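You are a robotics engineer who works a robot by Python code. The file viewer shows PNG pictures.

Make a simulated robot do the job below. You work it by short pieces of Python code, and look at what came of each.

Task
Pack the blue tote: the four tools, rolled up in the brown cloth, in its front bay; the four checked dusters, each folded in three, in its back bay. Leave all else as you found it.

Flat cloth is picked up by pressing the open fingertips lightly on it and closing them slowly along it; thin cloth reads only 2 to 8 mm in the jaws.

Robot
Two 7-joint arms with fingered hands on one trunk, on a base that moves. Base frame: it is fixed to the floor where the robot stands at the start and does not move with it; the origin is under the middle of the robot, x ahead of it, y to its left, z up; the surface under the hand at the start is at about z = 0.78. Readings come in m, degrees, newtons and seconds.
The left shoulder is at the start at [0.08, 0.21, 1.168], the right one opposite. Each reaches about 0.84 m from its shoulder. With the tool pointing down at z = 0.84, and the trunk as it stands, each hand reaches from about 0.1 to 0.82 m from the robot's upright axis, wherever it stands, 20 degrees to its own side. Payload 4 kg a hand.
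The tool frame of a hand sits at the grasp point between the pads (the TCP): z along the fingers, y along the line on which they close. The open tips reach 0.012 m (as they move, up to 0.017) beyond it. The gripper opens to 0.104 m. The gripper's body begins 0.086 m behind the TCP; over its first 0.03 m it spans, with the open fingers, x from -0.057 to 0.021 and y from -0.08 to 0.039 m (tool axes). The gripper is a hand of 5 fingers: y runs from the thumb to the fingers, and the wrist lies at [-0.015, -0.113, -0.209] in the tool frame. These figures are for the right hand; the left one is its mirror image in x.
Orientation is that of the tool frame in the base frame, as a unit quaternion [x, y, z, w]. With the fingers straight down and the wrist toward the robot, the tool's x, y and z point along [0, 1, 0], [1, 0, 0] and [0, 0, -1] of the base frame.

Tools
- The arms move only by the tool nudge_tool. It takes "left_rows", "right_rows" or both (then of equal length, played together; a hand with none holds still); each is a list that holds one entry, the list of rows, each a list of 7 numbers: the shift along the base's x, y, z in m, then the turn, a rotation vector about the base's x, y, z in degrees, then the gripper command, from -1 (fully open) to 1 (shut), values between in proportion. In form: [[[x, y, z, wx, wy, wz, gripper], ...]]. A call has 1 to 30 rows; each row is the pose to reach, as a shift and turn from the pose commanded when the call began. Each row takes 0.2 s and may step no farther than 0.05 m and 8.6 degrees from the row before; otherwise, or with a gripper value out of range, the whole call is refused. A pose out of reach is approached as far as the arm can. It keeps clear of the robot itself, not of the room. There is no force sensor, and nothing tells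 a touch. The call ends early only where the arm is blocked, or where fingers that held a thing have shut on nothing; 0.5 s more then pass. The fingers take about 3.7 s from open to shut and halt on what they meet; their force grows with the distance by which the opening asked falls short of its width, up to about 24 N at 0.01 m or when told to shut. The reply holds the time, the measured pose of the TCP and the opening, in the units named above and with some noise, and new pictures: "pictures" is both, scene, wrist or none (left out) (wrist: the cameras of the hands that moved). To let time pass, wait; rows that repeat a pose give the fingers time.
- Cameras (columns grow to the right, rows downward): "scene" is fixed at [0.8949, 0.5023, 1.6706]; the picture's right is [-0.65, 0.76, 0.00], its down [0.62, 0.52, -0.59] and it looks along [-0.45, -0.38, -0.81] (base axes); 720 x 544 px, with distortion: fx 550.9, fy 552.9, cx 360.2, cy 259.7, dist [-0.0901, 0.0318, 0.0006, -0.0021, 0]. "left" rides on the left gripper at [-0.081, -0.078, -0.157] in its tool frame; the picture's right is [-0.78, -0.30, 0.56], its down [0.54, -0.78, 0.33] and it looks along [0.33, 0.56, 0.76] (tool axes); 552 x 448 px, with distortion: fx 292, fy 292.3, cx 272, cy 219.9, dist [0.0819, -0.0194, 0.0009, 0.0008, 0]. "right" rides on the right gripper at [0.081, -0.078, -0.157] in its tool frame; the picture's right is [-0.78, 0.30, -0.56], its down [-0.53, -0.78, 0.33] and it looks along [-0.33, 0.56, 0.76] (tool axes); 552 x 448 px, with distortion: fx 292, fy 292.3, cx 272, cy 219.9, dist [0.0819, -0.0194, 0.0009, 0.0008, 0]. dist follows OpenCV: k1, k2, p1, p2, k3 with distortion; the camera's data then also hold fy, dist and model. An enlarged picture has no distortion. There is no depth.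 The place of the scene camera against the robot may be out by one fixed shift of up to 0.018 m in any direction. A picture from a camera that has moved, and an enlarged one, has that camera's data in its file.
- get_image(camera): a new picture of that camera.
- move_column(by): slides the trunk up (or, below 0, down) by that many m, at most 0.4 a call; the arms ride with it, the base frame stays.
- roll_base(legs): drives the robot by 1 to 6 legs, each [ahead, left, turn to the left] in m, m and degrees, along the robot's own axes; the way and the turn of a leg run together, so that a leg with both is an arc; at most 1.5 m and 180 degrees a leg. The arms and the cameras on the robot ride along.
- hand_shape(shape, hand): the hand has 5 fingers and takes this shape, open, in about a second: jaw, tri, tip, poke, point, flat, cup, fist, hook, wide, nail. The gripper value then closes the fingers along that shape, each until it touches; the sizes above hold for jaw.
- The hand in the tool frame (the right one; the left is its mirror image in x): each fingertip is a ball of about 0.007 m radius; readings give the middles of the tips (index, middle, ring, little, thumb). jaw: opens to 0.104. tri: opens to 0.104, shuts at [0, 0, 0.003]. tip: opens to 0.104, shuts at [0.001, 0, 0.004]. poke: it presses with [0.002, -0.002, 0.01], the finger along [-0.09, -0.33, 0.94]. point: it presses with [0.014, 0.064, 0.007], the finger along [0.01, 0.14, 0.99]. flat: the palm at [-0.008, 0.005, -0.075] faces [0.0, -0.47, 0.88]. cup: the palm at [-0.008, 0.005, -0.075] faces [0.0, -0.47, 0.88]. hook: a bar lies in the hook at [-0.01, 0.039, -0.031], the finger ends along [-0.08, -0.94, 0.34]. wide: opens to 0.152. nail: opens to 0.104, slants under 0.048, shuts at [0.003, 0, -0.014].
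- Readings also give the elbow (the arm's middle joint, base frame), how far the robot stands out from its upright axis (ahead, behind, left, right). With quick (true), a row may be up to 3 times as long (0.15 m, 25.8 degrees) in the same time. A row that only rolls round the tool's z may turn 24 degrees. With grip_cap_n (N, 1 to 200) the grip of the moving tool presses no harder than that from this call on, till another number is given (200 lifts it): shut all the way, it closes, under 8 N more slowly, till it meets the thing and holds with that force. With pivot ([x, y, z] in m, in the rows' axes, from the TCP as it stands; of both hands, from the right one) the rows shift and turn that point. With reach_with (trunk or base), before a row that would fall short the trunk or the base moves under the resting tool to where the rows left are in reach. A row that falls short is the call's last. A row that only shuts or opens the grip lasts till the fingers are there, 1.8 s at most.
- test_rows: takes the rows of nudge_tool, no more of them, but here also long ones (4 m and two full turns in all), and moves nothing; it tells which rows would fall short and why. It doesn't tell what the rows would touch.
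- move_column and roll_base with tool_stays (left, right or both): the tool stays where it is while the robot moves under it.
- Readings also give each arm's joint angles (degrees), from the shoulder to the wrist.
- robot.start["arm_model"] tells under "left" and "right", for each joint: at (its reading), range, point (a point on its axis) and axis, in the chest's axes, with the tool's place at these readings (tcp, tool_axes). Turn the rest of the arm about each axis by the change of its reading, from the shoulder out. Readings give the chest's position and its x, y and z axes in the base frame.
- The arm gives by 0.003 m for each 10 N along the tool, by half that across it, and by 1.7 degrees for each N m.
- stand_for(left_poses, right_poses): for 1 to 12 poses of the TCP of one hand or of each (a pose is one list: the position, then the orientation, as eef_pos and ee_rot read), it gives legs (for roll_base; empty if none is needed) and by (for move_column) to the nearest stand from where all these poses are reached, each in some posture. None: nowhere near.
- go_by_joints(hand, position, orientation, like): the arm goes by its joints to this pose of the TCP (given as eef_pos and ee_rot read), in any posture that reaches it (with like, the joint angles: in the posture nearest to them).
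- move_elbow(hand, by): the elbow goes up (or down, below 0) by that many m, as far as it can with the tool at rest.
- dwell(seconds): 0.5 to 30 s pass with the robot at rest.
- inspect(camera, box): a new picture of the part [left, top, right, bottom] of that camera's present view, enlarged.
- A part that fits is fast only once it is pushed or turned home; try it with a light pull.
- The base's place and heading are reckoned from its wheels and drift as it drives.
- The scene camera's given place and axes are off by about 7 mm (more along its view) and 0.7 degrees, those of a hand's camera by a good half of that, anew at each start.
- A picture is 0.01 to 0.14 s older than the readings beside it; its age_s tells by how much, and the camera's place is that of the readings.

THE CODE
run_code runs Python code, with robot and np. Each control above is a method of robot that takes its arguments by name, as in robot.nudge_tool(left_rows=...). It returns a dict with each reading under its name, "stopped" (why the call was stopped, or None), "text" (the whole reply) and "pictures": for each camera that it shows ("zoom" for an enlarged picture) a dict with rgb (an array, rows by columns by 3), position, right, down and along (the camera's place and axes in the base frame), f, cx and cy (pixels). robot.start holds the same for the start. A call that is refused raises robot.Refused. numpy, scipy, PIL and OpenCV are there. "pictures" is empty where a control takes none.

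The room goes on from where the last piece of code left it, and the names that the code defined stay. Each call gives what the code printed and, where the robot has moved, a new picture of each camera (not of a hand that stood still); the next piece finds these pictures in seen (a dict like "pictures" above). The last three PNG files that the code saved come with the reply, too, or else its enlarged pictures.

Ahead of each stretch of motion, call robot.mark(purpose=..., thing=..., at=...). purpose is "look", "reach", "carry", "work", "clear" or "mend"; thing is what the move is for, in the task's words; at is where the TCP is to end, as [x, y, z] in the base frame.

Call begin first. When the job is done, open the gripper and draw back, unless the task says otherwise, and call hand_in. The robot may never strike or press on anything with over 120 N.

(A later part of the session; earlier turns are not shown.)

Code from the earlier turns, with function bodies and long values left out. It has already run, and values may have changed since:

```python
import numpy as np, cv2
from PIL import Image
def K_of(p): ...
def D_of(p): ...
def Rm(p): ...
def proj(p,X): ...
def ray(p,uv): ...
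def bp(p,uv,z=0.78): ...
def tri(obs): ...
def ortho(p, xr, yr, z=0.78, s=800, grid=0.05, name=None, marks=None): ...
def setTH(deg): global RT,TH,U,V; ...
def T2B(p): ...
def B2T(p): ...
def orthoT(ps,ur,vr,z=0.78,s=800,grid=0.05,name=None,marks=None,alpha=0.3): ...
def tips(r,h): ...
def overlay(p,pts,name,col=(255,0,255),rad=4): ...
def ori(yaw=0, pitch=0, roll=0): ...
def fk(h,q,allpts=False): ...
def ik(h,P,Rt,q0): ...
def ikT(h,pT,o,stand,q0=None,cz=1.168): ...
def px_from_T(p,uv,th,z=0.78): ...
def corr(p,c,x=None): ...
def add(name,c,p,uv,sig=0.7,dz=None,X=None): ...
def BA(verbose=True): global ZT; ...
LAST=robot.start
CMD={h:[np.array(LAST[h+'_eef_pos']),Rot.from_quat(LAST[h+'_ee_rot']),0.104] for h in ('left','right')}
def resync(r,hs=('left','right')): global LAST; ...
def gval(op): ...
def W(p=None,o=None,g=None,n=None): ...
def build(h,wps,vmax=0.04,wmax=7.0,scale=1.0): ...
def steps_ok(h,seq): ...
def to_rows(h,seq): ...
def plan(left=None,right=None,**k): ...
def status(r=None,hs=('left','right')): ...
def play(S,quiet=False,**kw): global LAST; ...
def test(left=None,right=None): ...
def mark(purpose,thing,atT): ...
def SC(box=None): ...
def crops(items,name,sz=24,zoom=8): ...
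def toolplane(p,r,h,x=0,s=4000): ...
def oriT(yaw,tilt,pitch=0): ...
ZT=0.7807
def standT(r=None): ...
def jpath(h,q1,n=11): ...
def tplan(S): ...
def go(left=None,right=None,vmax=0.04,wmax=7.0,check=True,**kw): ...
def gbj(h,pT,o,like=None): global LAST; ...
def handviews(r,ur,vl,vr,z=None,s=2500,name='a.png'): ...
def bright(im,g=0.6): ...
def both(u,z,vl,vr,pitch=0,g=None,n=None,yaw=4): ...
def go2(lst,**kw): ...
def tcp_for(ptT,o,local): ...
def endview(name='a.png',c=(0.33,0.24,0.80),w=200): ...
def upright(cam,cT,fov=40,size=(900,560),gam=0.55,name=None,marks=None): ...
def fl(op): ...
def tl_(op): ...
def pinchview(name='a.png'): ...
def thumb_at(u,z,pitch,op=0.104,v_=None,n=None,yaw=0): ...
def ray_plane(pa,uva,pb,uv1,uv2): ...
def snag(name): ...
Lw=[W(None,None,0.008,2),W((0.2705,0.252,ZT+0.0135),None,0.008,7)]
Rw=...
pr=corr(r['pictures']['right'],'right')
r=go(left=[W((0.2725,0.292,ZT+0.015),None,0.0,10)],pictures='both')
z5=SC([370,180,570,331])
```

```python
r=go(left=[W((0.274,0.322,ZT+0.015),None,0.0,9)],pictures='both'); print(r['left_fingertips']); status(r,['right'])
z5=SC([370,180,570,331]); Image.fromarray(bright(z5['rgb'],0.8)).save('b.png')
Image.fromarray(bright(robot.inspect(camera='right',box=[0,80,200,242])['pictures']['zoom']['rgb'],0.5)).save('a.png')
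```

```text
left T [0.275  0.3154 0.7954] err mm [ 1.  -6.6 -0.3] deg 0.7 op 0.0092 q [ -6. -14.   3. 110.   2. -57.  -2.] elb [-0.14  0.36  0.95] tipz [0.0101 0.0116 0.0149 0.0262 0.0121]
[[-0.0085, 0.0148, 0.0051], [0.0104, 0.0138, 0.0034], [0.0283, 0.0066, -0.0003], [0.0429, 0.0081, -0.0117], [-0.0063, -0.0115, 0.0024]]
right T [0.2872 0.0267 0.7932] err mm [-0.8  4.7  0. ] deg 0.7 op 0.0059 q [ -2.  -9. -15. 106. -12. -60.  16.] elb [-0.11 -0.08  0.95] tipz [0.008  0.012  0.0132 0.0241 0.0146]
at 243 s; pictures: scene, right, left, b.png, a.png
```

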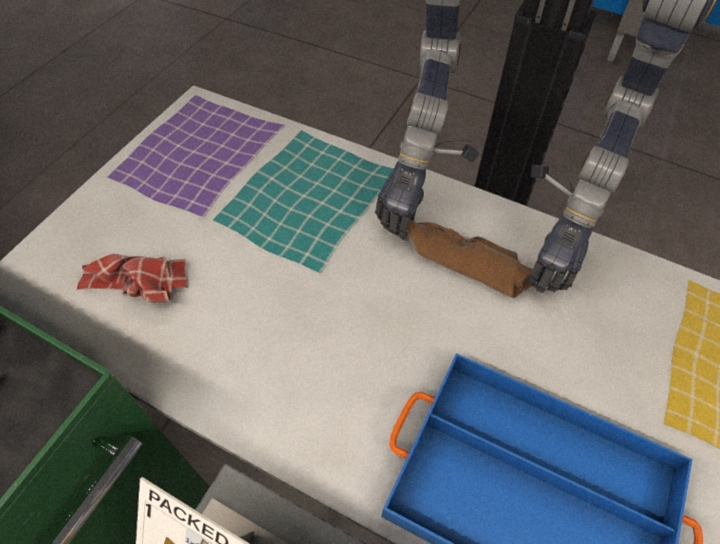

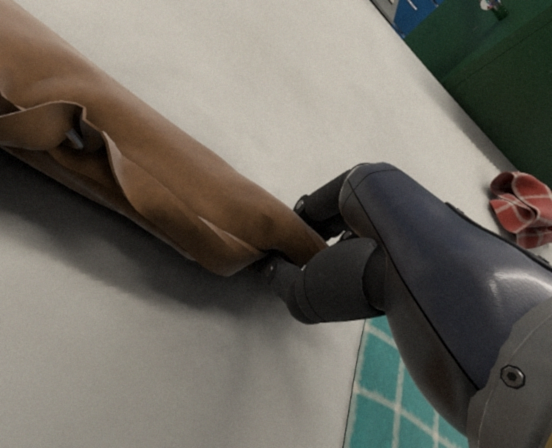

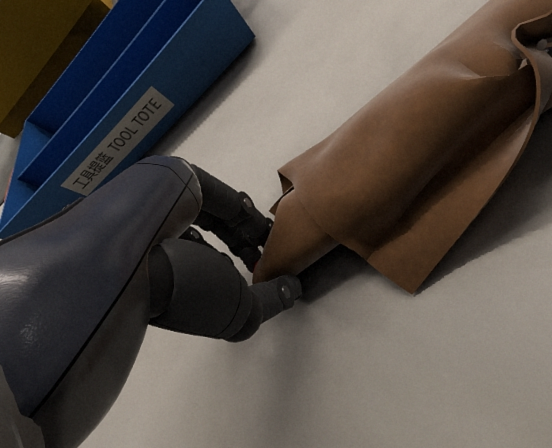

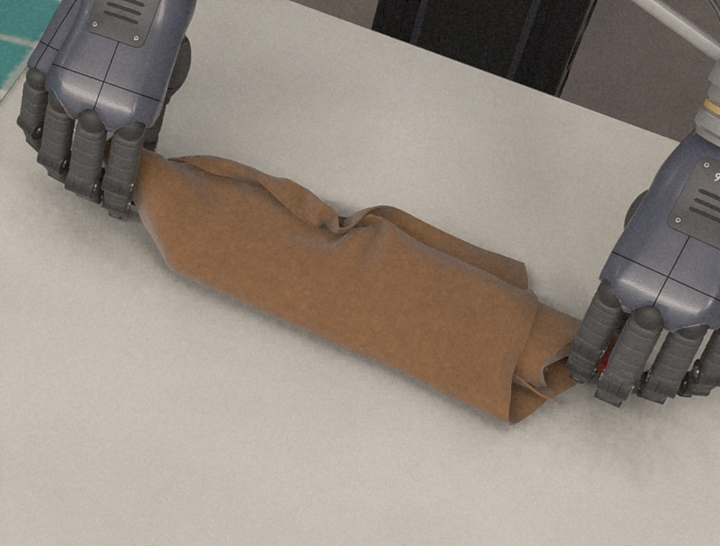

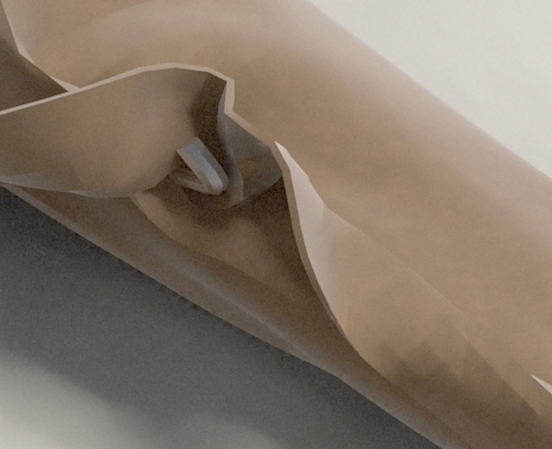

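```python
r=go(left=[W(g=0.0,n=4)],grip_cap_n=6,pictures='both'); print(r['left_fingertips']); status(r,['right'])
z5=SC([370,180,570,331]); Image.fromarray(bright(z5['rgb'],0.8)).save('b.png')
Image.fromarray(bright(robot.inspect(camera='right',box=[0,80,200,242])['pictures']['zoom']['rgb'],0.5)).save('a.png')
```

```text
left T [0.2749 0.3164 0.7953] err mm [ 0.9 -5.6 -0.4] deg 0.6 op 0.0078 q [ -6. -14.   3. 110.   2. -57.  -2.] elb [-0.14  0.36  0.95] tipz [0.0096 0.0101 0.0148 0.0261 0.0107]
[[-0.0069, 0.016, 0.0054], [0.0111, 0.014, 0.0047], [0.0283, 0.0066, -0.0003], [0.0429, 0.0081, -0.0117], [-0.0072, -0.0125, 0.0037]]
right T [0.2871 0.0266 0.7932] err mm [-0.9  4.6  0. ] deg 0.7 op 0.0059 q [ -2.  -9. -15. 106. -12. -60.  16.] elb [-0.11 -0.08  0.95] tipz [0.0082 0.012  0.0132 0.0241 0.0146]
at 249 s; pictures: scene, b.png, a.png
```

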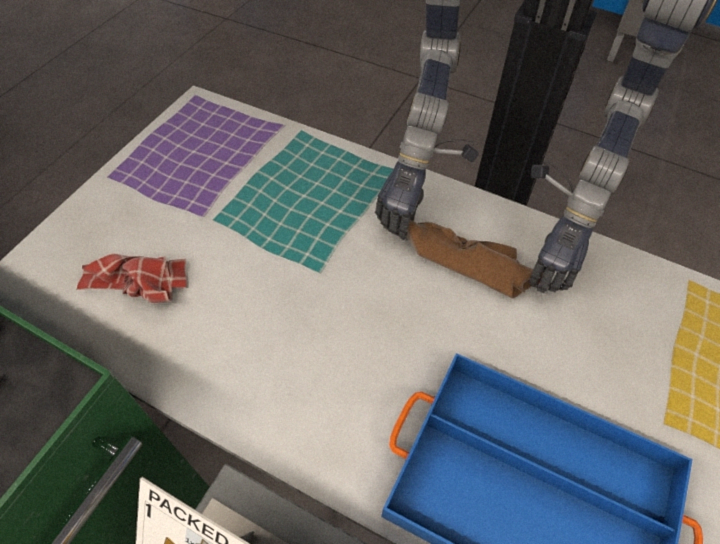

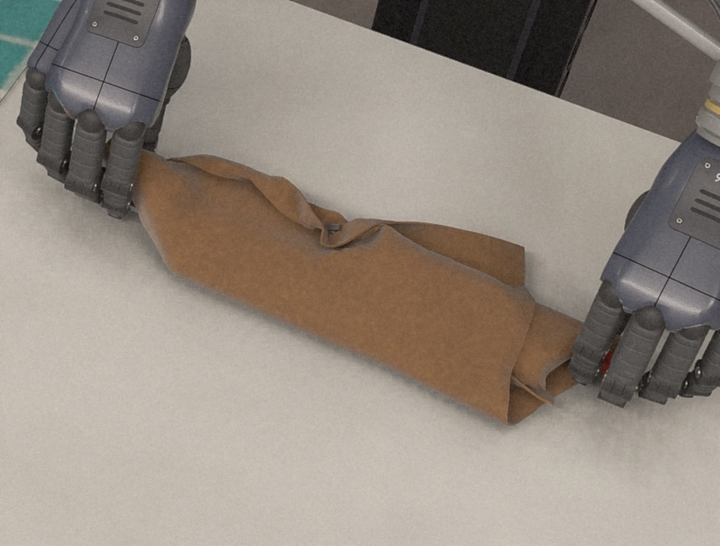

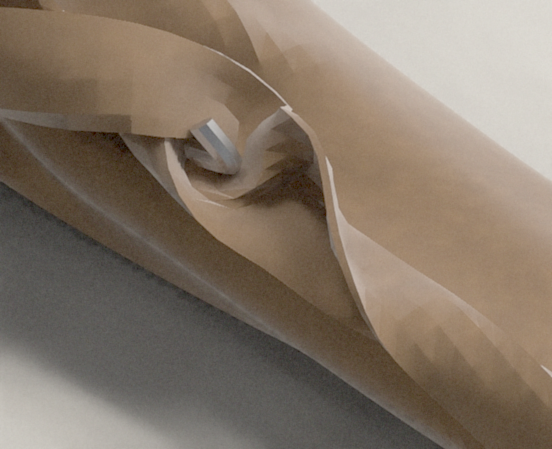

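```python
r=go(left=[W((0.274,0.315,ZT+0.0145),None,0.012,2),W(None,None,0.03,6)],pictures='both'); print(r['left_fingertips']); status(r,['right'])
z5=SC([370,180,570,331]); Image.fromarray(bright(z5['rgb'],0.8)).save('b.png')
Image.fromarray(bright(robot.inspect(camera='right',box=[0,80,200,242])['pictures']['zoom']['rgb'],0.5)).save('a.png')
Image.fromarray(bright(robot.inspect(camera='left',box=[190,150,400,320])['pictures']['zoom']['rgb'],0.5)).save('c.png')
```

```text
left T [0.2748 0.3141 0.7943] err mm [ 0.8 -0.9 -0.9] deg 0.2 op 0.0296 q [ -6. -14.   2. 110.   1. -57.  -0.] elb [-0.14  0.36  0.95] tipz [0.0097 0.0101 0.0142 0.0256 0.0104]
[[-0.0064, 0.0219, 0.0044], [0.0108, 0.0223, 0.004], [0.0284, 0.0234, 0.0], [0.0433, 0.0238, -0.0114], [0.0003, -0.0232, 0.0027]]
right T [0.2881 0.0217 0.7933] err mm [ 0.1 -0.3  0.1] deg 0.2 op 0.0044 q [ -2.  -9. -15. 106. -12. -60.  16.] elb [-0.11 -0.08  0.95] tipz [0.0074 0.0107 0.0127 0.0245 0.0126]
at 253 s; pictures: scene, right, left, b.png, a.png, c.png
```

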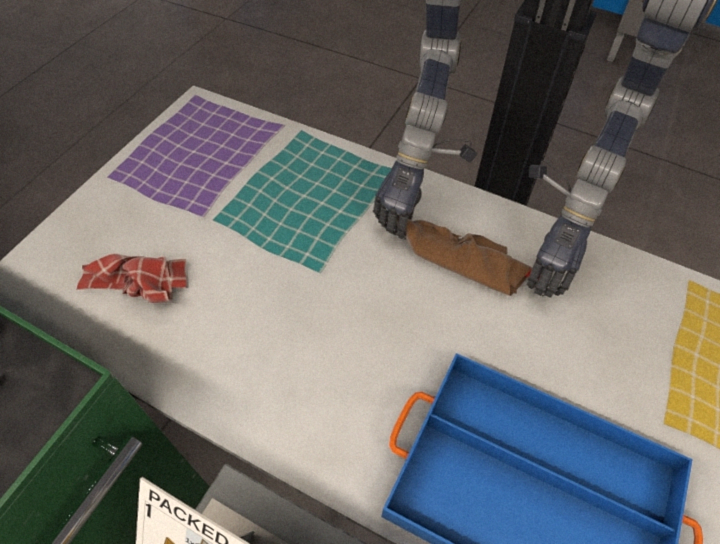

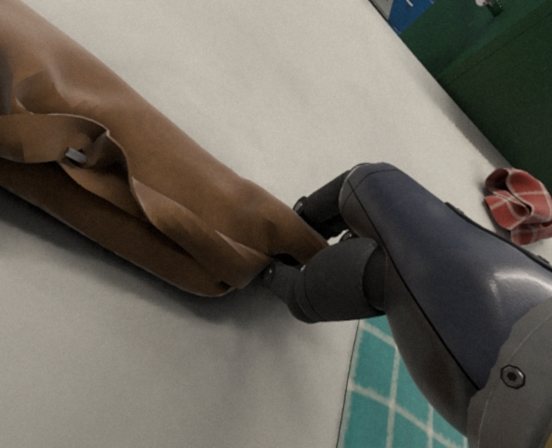

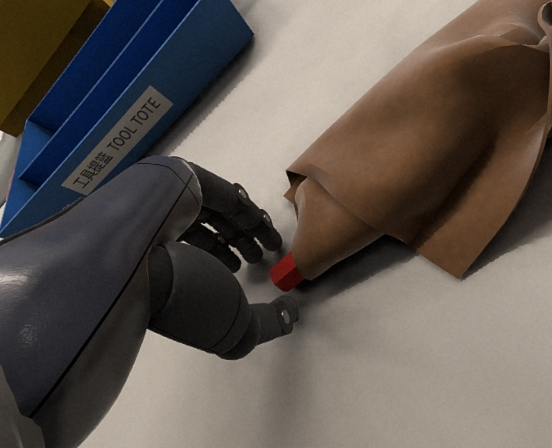

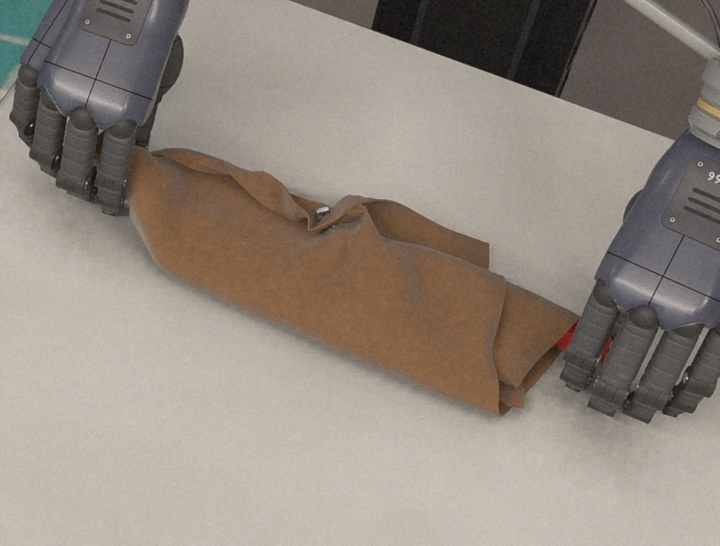

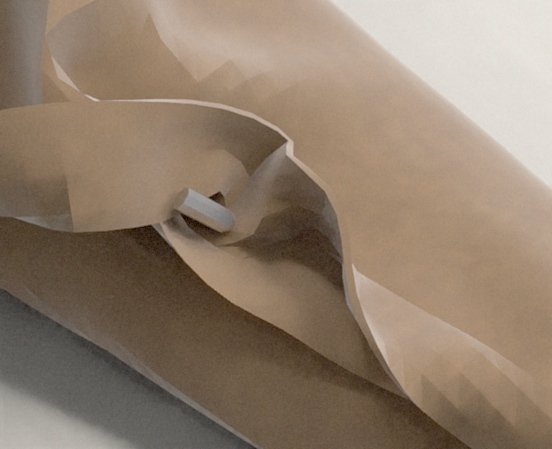

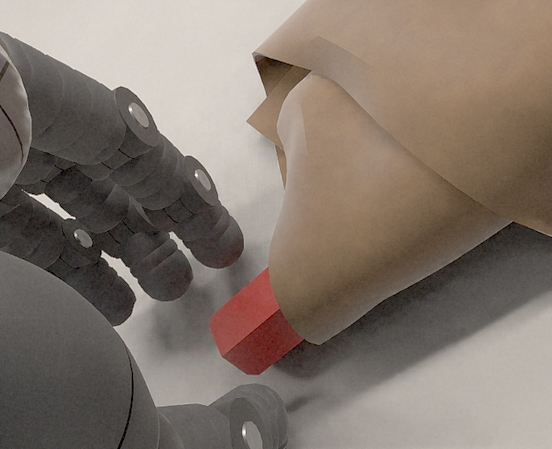

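```python
zc_=corr(robot.inspect(camera='left',box=[190,150,400,320])['pictures']['zoom'],'left')
zS=SC([510,250,570,305]); Image.fromarray(bright(zS['rgb'],0.6)).save('b.png')
Image.fromarray(np.hstack([bright(orthoT([p],(0.23,0.33),(0.25,0.35),z=ZT+0.012,s=5000,grid=0.01,marks=B2T(tips(LAST,'left'))),0.6) for p in (zc_,zS)])).save('a.png')
```

```text
at 253 s; pictures: b.png, a.png
```

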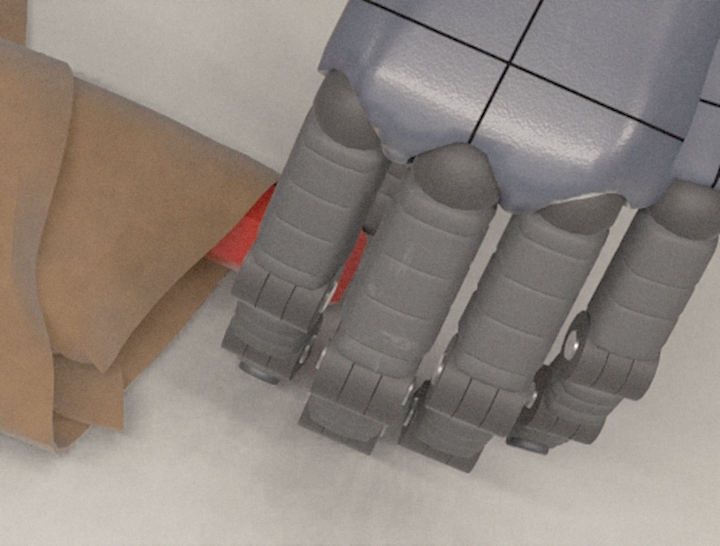

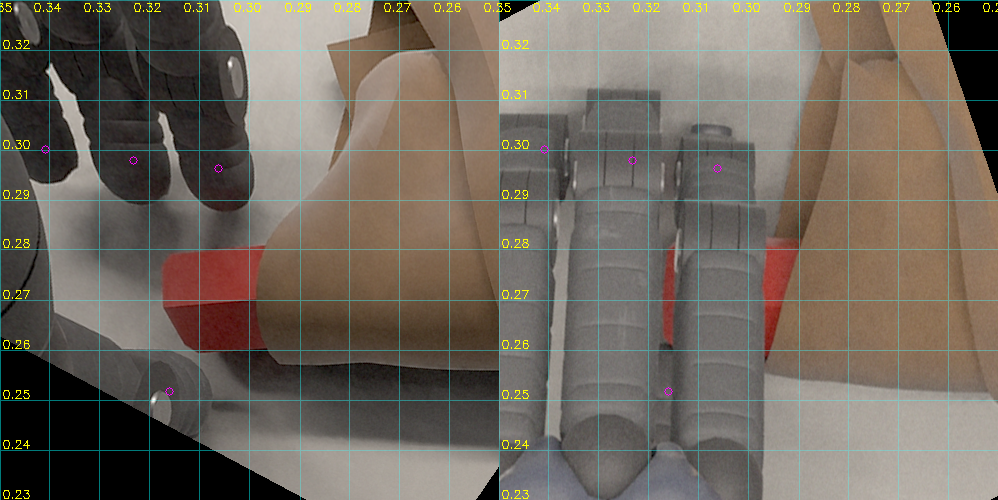

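```python
r=go(left=[W((0.2700,0.3045,ZT+0.0135),ori(-4,1.5),0.028,3),W(None,None,0.0,4),W(n=2)],grip_cap_n=18); print(r['left_fingertips'])
r=go(left=[W((0.2695,0.335,ZT+0.017),None,0.0,9)],pictures='both'); print(r['left_fingertips']); status(r,['right'])
z5=SC([370,180,570,331]); Image.fromarray(bright(z5['rgb'],0.8)).save('b.png')
Image.fromarray(bright(robot.inspect(camera='right',box=[0,80,200,242])['pictures']['zoom']['rgb'],0.5)).save('a.png')
```

```text
left T [0.271  0.3035 0.7941] err mm [ 1.  -1.  -0.1] deg 0.1 op 0.0181 q [ -6. -15.   0. 110.  -2. -57.   3.] elb [-0.14  0.36  0.95] tipz [0.0097 0.0104 0.0133 0.0263 0.0109]
[[-0.0065, 0.0172, 0.0041], [0.0106, 0.0136, 0.0033], [0.0279, 0.0109, 0.0003], [0.0424, 0.0128, -0.0126], [-0.0008, -0.0131, 0.0022]]
left T [0.2706 0.3339 0.7969] err mm [ 1.1 -1.1 -0.8] deg 0.2 op 0.0144 q [ -5. -15.   5. 111.   5. -58.  -6.] elb [-0.14  0.35  0.95] tipz [0.0125 0.0136 0.0162 0.0287 0.0137]
[[-0.0061, 0.0162, 0.0041], [0.0113, 0.0124, 0.0029], [0.0286, 0.0084, 0.0001], [0.0428, 0.0108, -0.0123], [-0.0008, -0.0131, 0.0022]]
right T [0.2879 0.0219 0.7936] err mm [-0.1 -0.1  0.4] deg 0.2 op 0.0011 q [ -2.  -9. -15. 106. -12. -60.  16.] elb [-0.11 -0.08  0.95] tipz [0.0078 0.0128 0.0128 0.0249 0.0139]
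at 260 s; pictures: scene, right, left, b.png, a.png
```

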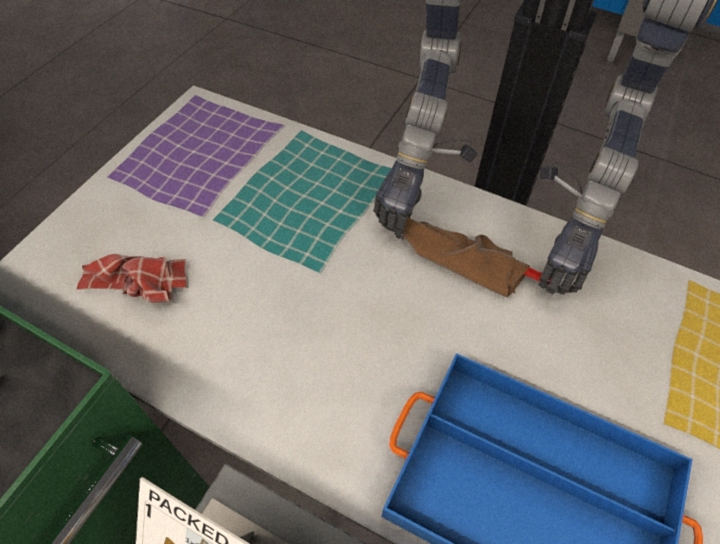

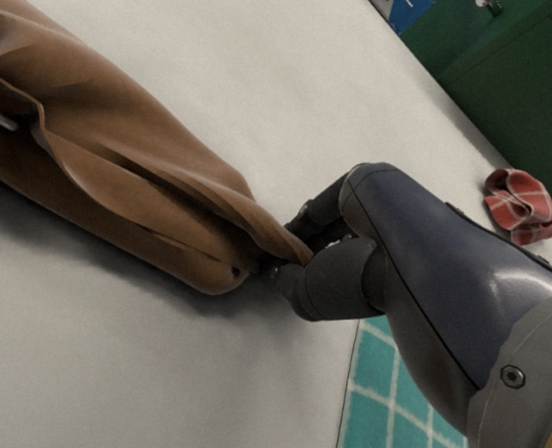

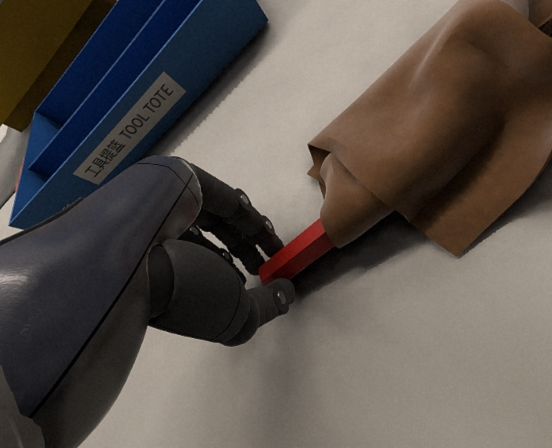

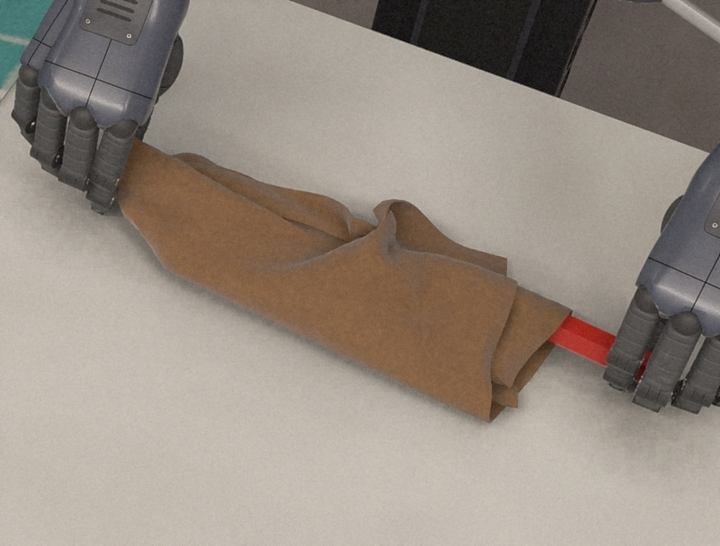

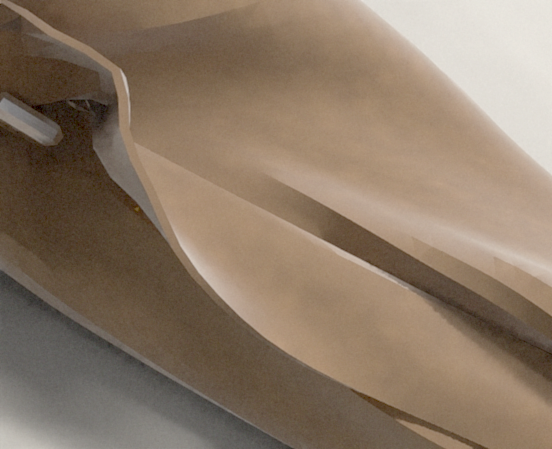

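```python
r=go(left=[W((0.268,0.365,ZT+0.02),None,0.0,9)],pictures='both'); print(r['left_fingertips']); status(r,['right'])
z5=SC([370,180,600,354]); Image.fromarray(bright(z5['rgb'],0.8)).save('b.png')
Image.fromarray(bright(SC([440,210,520,290])['rgb'],0.6)).save('a.png')
```

```text
left T [0.2688 0.364  0.8003] err mm [ 0.8 -1.  -0.4] deg 0.1 op 0.0092 q [ -3. -15.  11. 111.  11. -59. -14.] elb [-0.14  0.35  0.95] tipz [0.0163 0.0159 0.0191 0.0321 0.0169]
[[-0.0062, 0.0134, 0.0037], [0.0114, 0.0099, 0.0039], [0.0274, 0.0066, 0.0006], [0.0422, 0.0084, -0.0124], [-0.0008, -0.0115, 0.0024]]
right T [0.2877 0.022  0.7936] err mm [-0.3  0.   0.4] deg 0.2 op 0.0011 q [ -2.  -9. -15. 106. -12. -60.  16.] elb [-0.11 -0.08  0.95] tipz [0.0078 0.0128 0.0128 0.0249 0.0139]
at 266 s; pictures: scene, left, b.png, a.png
```

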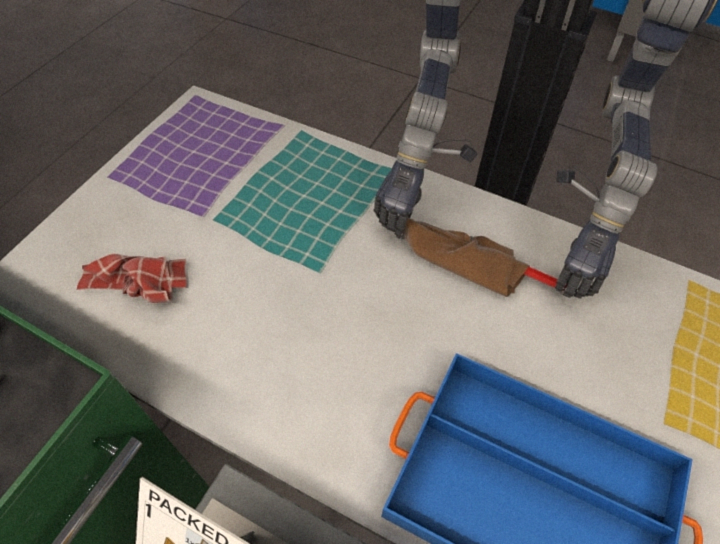

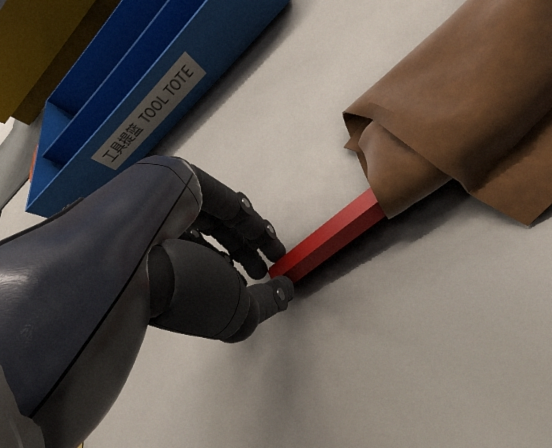

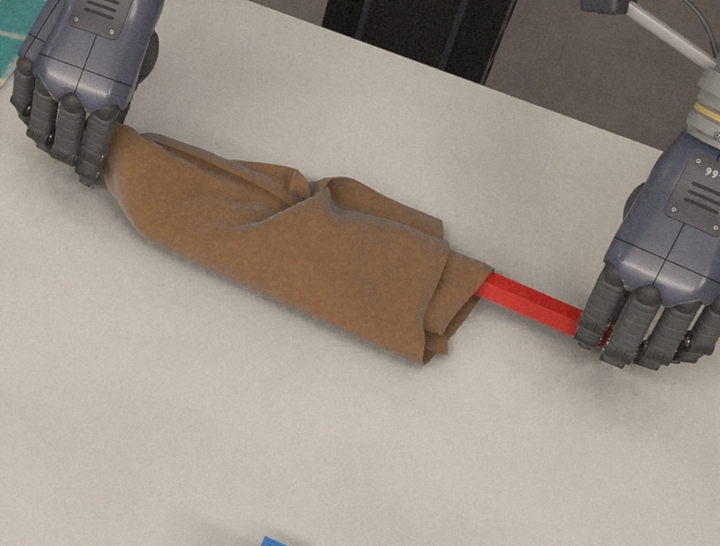

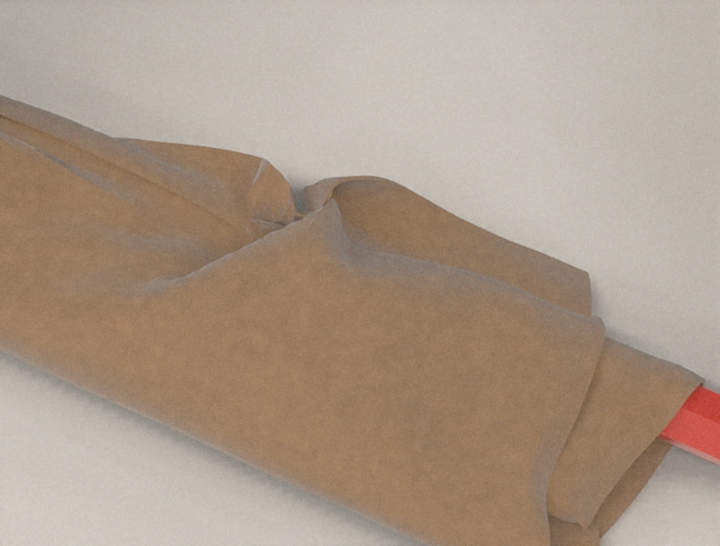

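```python
r=go(left=[W((0.268,0.365,ZT+0.0125),None,0.0,2),W(None,None,0.029,5),W((0.269,0.318,ZT+0.0118),None,0.029,5)])
Image.fromarray(bright(robot.inspect(camera='left',box=[190,150,400,320])['pictures']['zoom']['rgb'],0.5)).save('a.png')
handviews(r,(0.22,0.34),(0.26,0.40),None,z=ZT+0.009,s=4000,name='b.png')
```

```text
left T [0.2694 0.3174 0.7928] err mm [ 0.4 -0.6  0.3] deg 0.2 op 0.0289 q [ -5. -15.   2. 110.   1. -57.  -1.] elb [-0.14  0.36  0.95] tipz [0.0086 0.0082 0.0129 0.0243 0.0085]
at 269 s; pictures: scene, left, a.png, b.png
```

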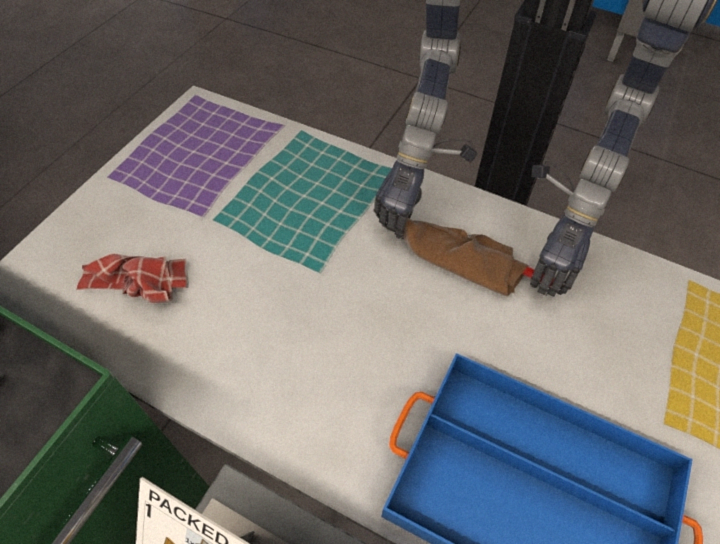

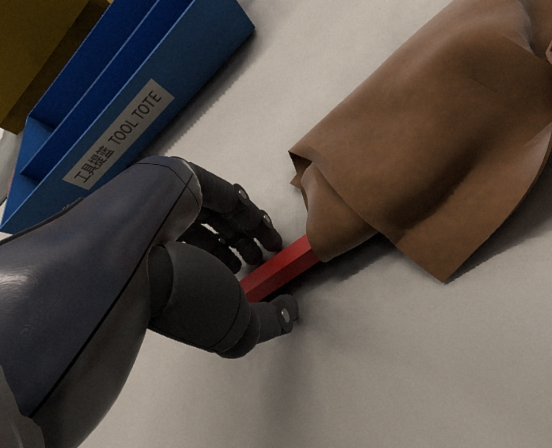

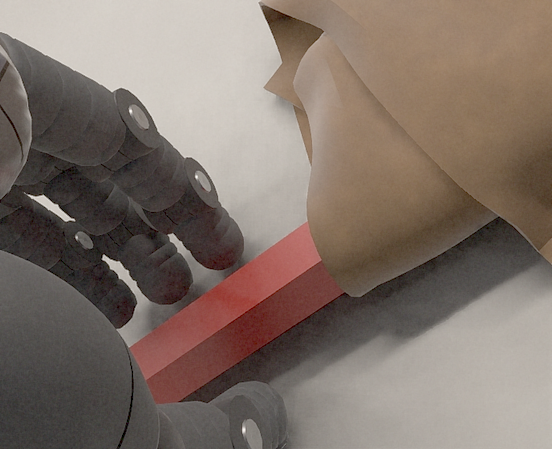

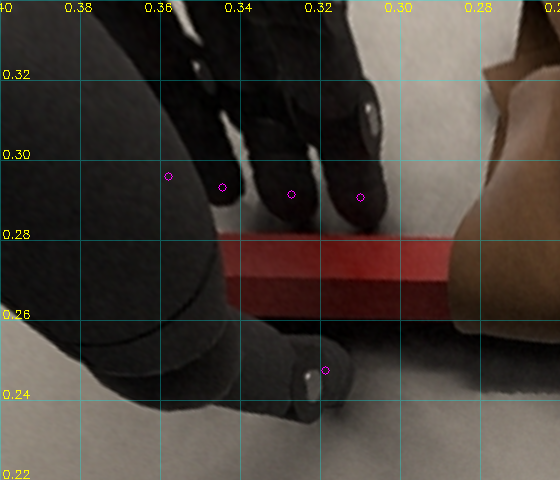

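```python
r=go(left=[W((0.2695,0.312,ZT+0.0115),ori(-1,1.5),0.029,2),W(None,None,0.0,4),W(n=2)],grip_cap_n=10); print(r['left_fingertips'])
r=go(left=[W((0.270,0.37,ZT+0.016),None,0.0,7),W((0.270,0.435,ZT+0.022),None,0.0,7)],pictures='both'); status(r,['right'])
z5=SC([370,180,620,369]); Image.fromarray(bright(z5['rgb'],0.8)).save('b.png')
```

```text
left T [0.2707 0.3113 0.792 ] err mm [ 1.2 -0.7 -0.2] deg 0.4 op 0.0204 q [ -5. -15.  -0. 110.  -4. -56.   5.] elb [-0.15  0.36  0.95] tipz [0.008  0.0084 0.0109 0.0238 0.0087]
[[-0.0062, 0.0154, 0.0037], [0.0105, 0.0176, 0.0034], [0.0282, 0.0155, 0.0009], [0.0415, 0.0137, -0.0119], [-0.0014, -0.0136, 0.0022]]
STOP stopped in row 14 (left hand): the held thing left the tool; the commanded pose is now the measured one
time_s: 274.6
left_eef_pos: [0.1665, 0.4841, 0.8021]
left_ee_rot: [0.628, 0.778, 0.011, 0.008]
left_opening: 0.0
left_shape: jaw
left_fingertips: [[-0.0063, 0.0066, 0.0048], [0.0118, 0.0083, 0.0037], [0.0283, 0.0069, 0.0008], [0.0419, 0.0064, -0.0122], [-0.0009, -0.008, 0.0024]]
left_joint angles: [2.5, -10.6, 20.9, 108.0, 20.0, -62.8, -26.4]
left_elbow: [-0.194, 0.3021, 0.947]
right_eef_pos: [0.2757, 0.0865, 0.7936]
right_ee_rot: [0.609, 0.793, 0.008, 0.006]
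right_opening: 0.0011
right_shape: jaw
right_fingertips: [[0.0011, 0.0168, 0.0054], [-0.0099, -0.0005, 0.0001], [-0.0285, 0.0027, 0.0001
left T [0.2711 0.4342 0.8021] err mm [ 1.1 -0.8 -0.6] deg 0.2 op 0.0 q [  2. -11.  21. 108.  20. -63. -26.] elb [-0.12  0.34  0.95] tipz [0.0168 0.0179 0.0208 0.0338 0.0188]
Traceback (most recent call last):
  File "code95", line 3, in <module>
    r=go(left=[W((0.270,0.37,ZT+0.016),None,0.0,7),W((0.270,0.435,ZT+0.022),None,0.0,7)],pictures='both'); status(r,['right'])
  File "code35", line 19, in go
    return play(S,**kw)
  File "code8", line 57, in play
    print('STOP',r['stopped']); print(r['text'][:600]); status(r,S.keys()); resync(r,list(S.keys())); raise RuntimeError('stopped')
                                                                                                      ^^^^^^^^^^^^^^^^^^^^^^^^^^^^^
RuntimeError: stopped
at 275 s; pictures: scene, left
```

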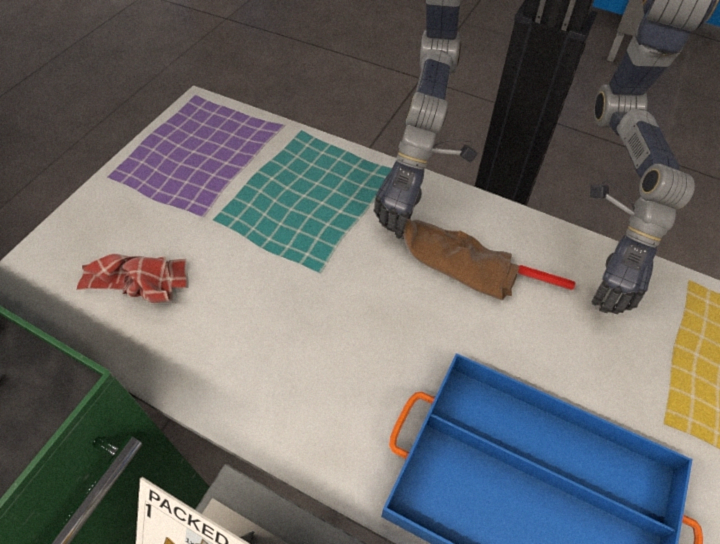

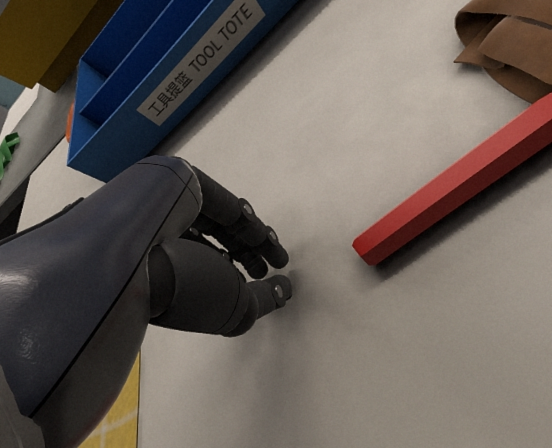

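```python
z5=SC([370,180,620,369]); orthoT([z5],(0.17,0.38),(-0.03,0.43),z=ZT+0.011,s=2200,grid=0.02,name='b.png')
r=go(left=[W((0.271,0.41,ZT+0.042),None,0.02,4),W((0.272,0.315,ZT+0.042),ori(-8,1.5),0.032,5)],pictures='wrist')
Image.fromarray(bright(robot.inspect(camera='left',box=[280,20,552,290])['pictures']['zoom']['rgb'],0.5)).save('a.png')
handviews(r,(0.22,0.34),(0.24,0.40),None,z=ZT+0.009,s=4000,name='c.png')
```

```text
left T [0.2721 0.3147 0.8229] err mm [ 0.1 -0.3  0.2] deg 0.2 op 0.0303 q [ -7. -13.   5. 114.   5. -63.  -6.] elb [-0.13  0.36  0.95] tipz [0.0382 0.0386 0.0423 0.0554 0.0391]
at 277 s; pictures: scene, left, b.png, a.png, c.png
```

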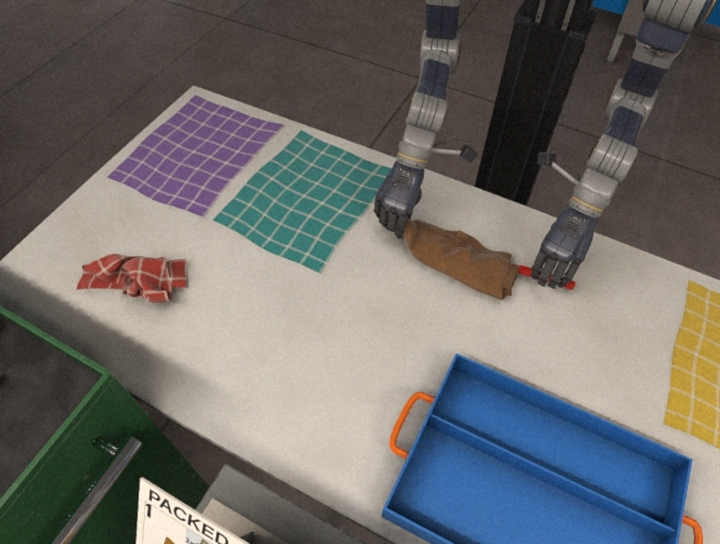

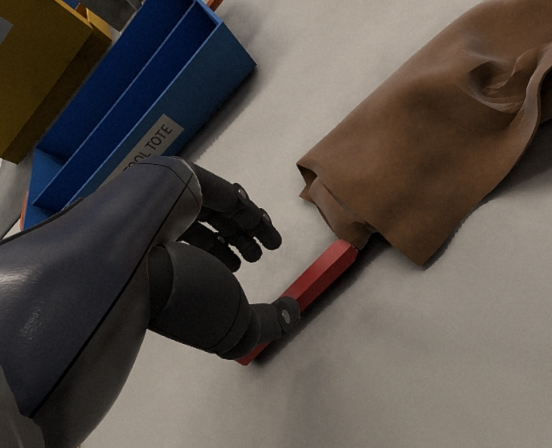

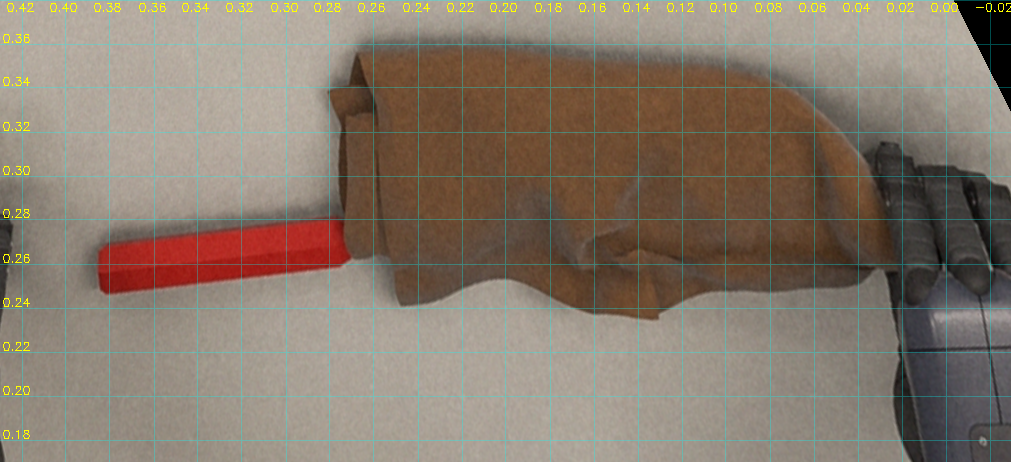

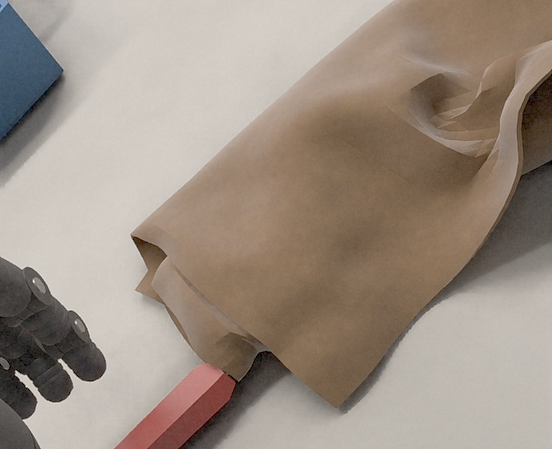

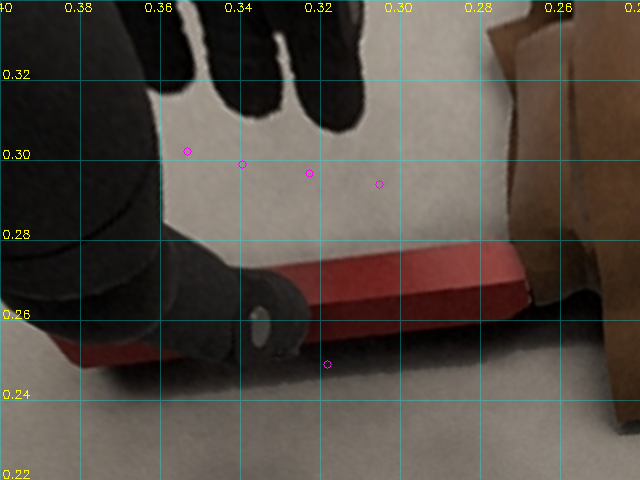

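```python
r=go(left=[W((0.2675,0.302,ZT+0.0115),ori(6.5,1.5),0.030,5),W(None,None,0.0,4),W(n=2)],grip_cap_n=20); print(r['left_fingertips'])
r=go(left=[W((0.263,0.335,ZT+0.025),ori(8,1.5,6),0.0,8)],pictures='both'); status(r,['right']); print(r['left_fingertips'])
z5=SC([370,180,620,369]); Image.fromarray(bright(z5['rgb'],0.8)).save('b.png')
Image.fromarray(bright(robot.inspect(camera='left',box=[280,60,552,290])['pictures']['zoom']['rgb'],0.5)).save('a.png')
```

```text
left T [0.2673 0.3018 0.7931] err mm [-0.2 -0.2  0.9] deg 0.2 op 0.0163 q [ -7. -15.  -5. 110. -14. -59.  21.] elb [-0.14  0.36  0.95] tipz [0.0089 0.0099 0.0134 0.0244 0.0105]
[[-0.0063, 0.0149, 0.0038], [0.0112, 0.0147, 0.0029], [0.0284, 0.0134, -0.0006], [0.042, 0.014, -0.0116], [-0.0007, -0.0145, 0.0016]]
left T [0.263  0.3334 0.806 ] err mm [ 0.  -1.6  0.3] deg 0.3 op 0.0159 q [ -6. -15.  -4. 113. -18. -62.  19.] elb [-0.15  0.36  0.95] tipz [0.0213 0.0239 0.0285 0.0414 0.0233]
right T [0.2879 0.0227 0.7937] err mm [-0.1  0.7  0.5] deg 0.2 op 0.0011 q [ -2.  -9. -15. 106. -12. -60.  16.] elb [-0.11 -0.08  0.95] tipz [0.0079 0.0129 0.0129 0.025  0.014 ]
[[-0.0063, 0.0149, 0.0038], [0.0112, 0.0147, 0.0029], [0.0262, 0.0125, -0.0003], [0.042, 0.014, -0.0116], [-0.0007, -0.0145, 0.0016]]
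at 284 s; pictures: scene, left, b.png, a.png
```

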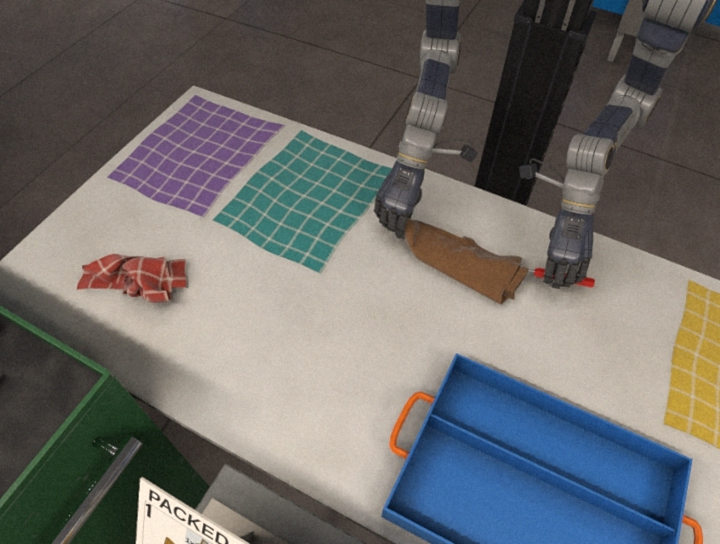

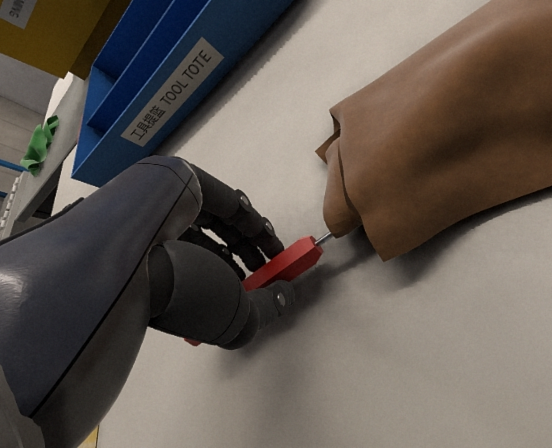

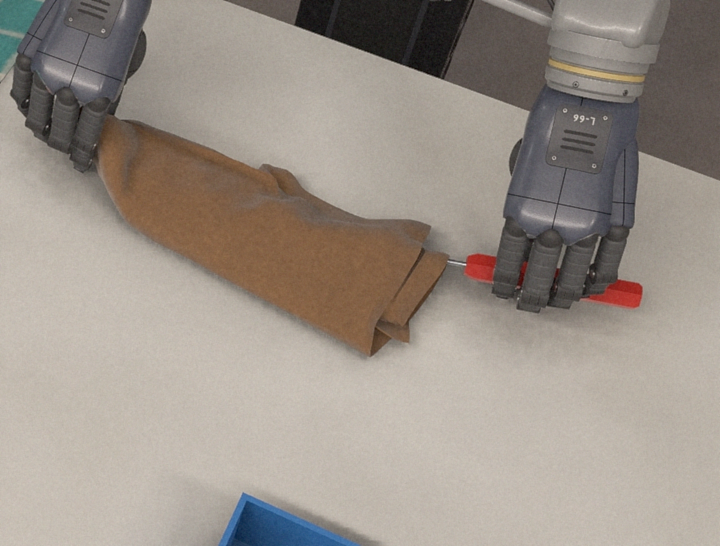

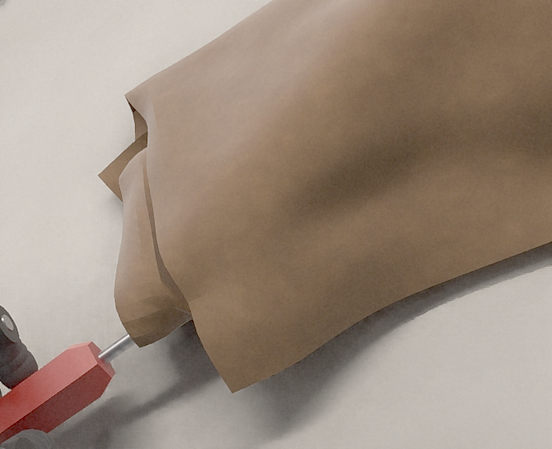

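```python
vv=0.335
for k in range(4):
    vv+=0.012
    r=go(left=[W((0.263-(vv-0.335)*0.15,vv,ZT+0.025+(vv-0.335)*0.15),None,0.0,3)],quiet=True)
    eL=B2T(np.array(r['left_eef_pos'])-CMD['left'][0])*1000; eR=B2T(np.array(r['right_eef_pos'])-CMD['right'][0])*1000
    print(round(vv,3),eL.round(1),eR.round(1),r['left_opening'],r['right_opening'])
    if eR[1]>4.5 or (k>0 and eR[1]<0.5): break
z5=SC([370,180,620,369]); Image.fromarray(bright(z5['rgb'],0.8)).save('b.png')
Image.fromarray(bright(robot.inspect(camera='left',box=[280,60,552,290])['pictures']['zoom']['rgb'],0.5)).save('a.png')
```

```text
0.347 [ 0.5 -3.3  0.3] [-0.4  2.7  0.5] 0.0144 0.0011
STOP stopped in row 3 (left hand): the held thing left the tool; the commanded pose is now the measured one
time_s: 287.4
left_eef_pos: [0.1718, 0.4085, 0.8095]
left_ee_rot: [0.565, 0.823, 0.04, -0.036]
left_opening: 0.0
left_shape: jaw
left_fingertips: [[-0.0069, 0.007, 0.0043], [0.0115, 0.0077, 0.0038], [0.0271, 0.0053, -0.0001], [0.0429, 0.0057, -0.0111], [0.0, -0.0046, 0.0032]]
left_joint angles: [-4.7, -16.6, 0.5, 114.3, -13.8, -61.1, 12.8]
left_elbow: [-0.229, 0.313, 0.957]
right_eef_pos: [0.2757, 0.0862, 0.7936]
right_ee_rot: [0.609, 0.793, 0.008, 0.006]
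right_opening: 0.0011
right_shape: jaw
right_fingertips: [[0.0011, 0.0168, 0.0054], [-0.0099, -0.0005, 0.0001], [-0.0285, 0.0027, 0.0001], [
left T [0.2593 0.3594 0.8095] err mm [-0.1  0.4  0.2] deg 0.1 op 0.0 q [ -5. -17.   0. 114. -14. -61.  13.] elb [-0.15  0.36  0.96] tipz [0.024  0.0264 0.0319 0.0445 0.0255]
Traceback (most recent call last):
  File "code98", line 5, in <module>
    r=go(left=[W((0.263-(vv-0.335)*0.15,vv,ZT+0.025+(vv-0.335)*0.15),None,0.0,3)],quiet=True)
  File "code35", line 19, in go
    return play(S,**kw)
  File "code8", line 57, in play
    print('STOP',r['stopped']); print(r['text'][:600]); status(r,S.keys()); resync(r,list(S.keys())); raise RuntimeError('stopped')
                                                                                                      ^^^^^^^^^^^^^^^^^^^^^^^^^^^^^
RuntimeError: stopped
at 287 s; pictures: scene, left
```

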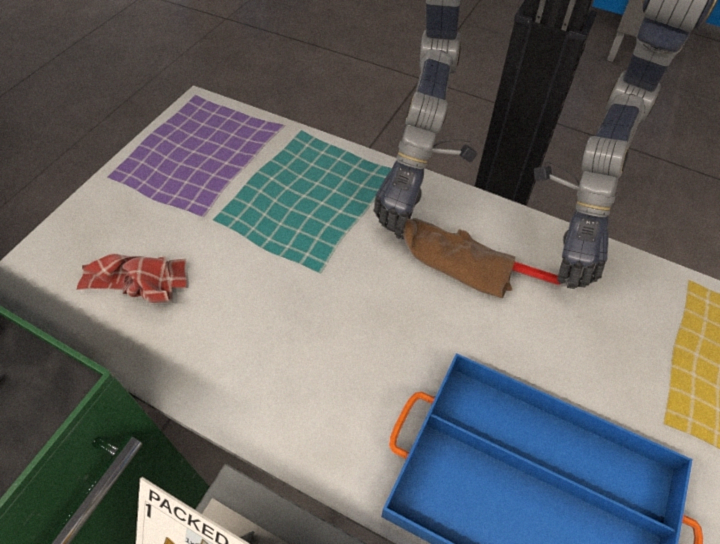

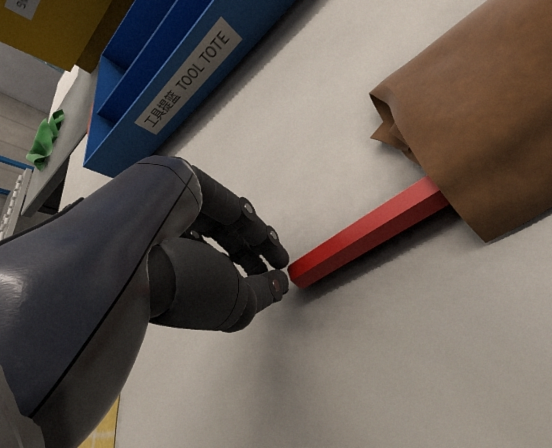

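```python
r=go(right=[W((0.288,0.018,ZT+0.014),None,0.045,8),W((0.283,0.012,ZT+0.06),ori(0,8),0.05,4),W((0.245,0.05,ZT+0.075),ori(0,18),0.04,5)],
     left=[W((0.258,0.36,ZT+0.05),None,0.02,4),W((0.25,0.30,ZT+0.075),ori(-12,18),0.04,8)],pictures='wrist')
z5=SC([370,180,590,346]); Image.fromarray(bright(z5['rgb'],0.8)).save('b.png')
zl_=corr(robot.inspect(camera='left',box=[252,90,552,340])['pictures']['zoom'],'left'); zr_=corr(robot.inspect(camera='right',box=[0,90,300,340])['pictures']['zoom'],'right')
Image.fromarray(bright(zl_['rgb'],0.5)).save('a.png'); Image.fromarray(bright(zr_['rgb'],0.5)).save('c.png')
```

```text
left T [0.2494 0.3007 0.856 ] err mm [-0.6  0.7  0.3] deg 0.3 op 0.0396 q [-13. -31.   8. 122.  11. -37.  -9.] elb [-0.21  0.38  0.99] tipz [0.0793 0.0795 0.0834 0.0954 0.0631]
right T [0.2451 0.0498 0.8565] err mm [ 0.1 -0.2  0.8] deg 0.4 op 0.0381 q [ -4. -27. -25. 119. -41. -46.  37.] elb [-0.2  -0.09  0.98] tipz [0.0805 0.0805 0.0845 0.0965 0.0647]
at 291 s; pictures: scene, right, left, b.png, a.png, c.png
```

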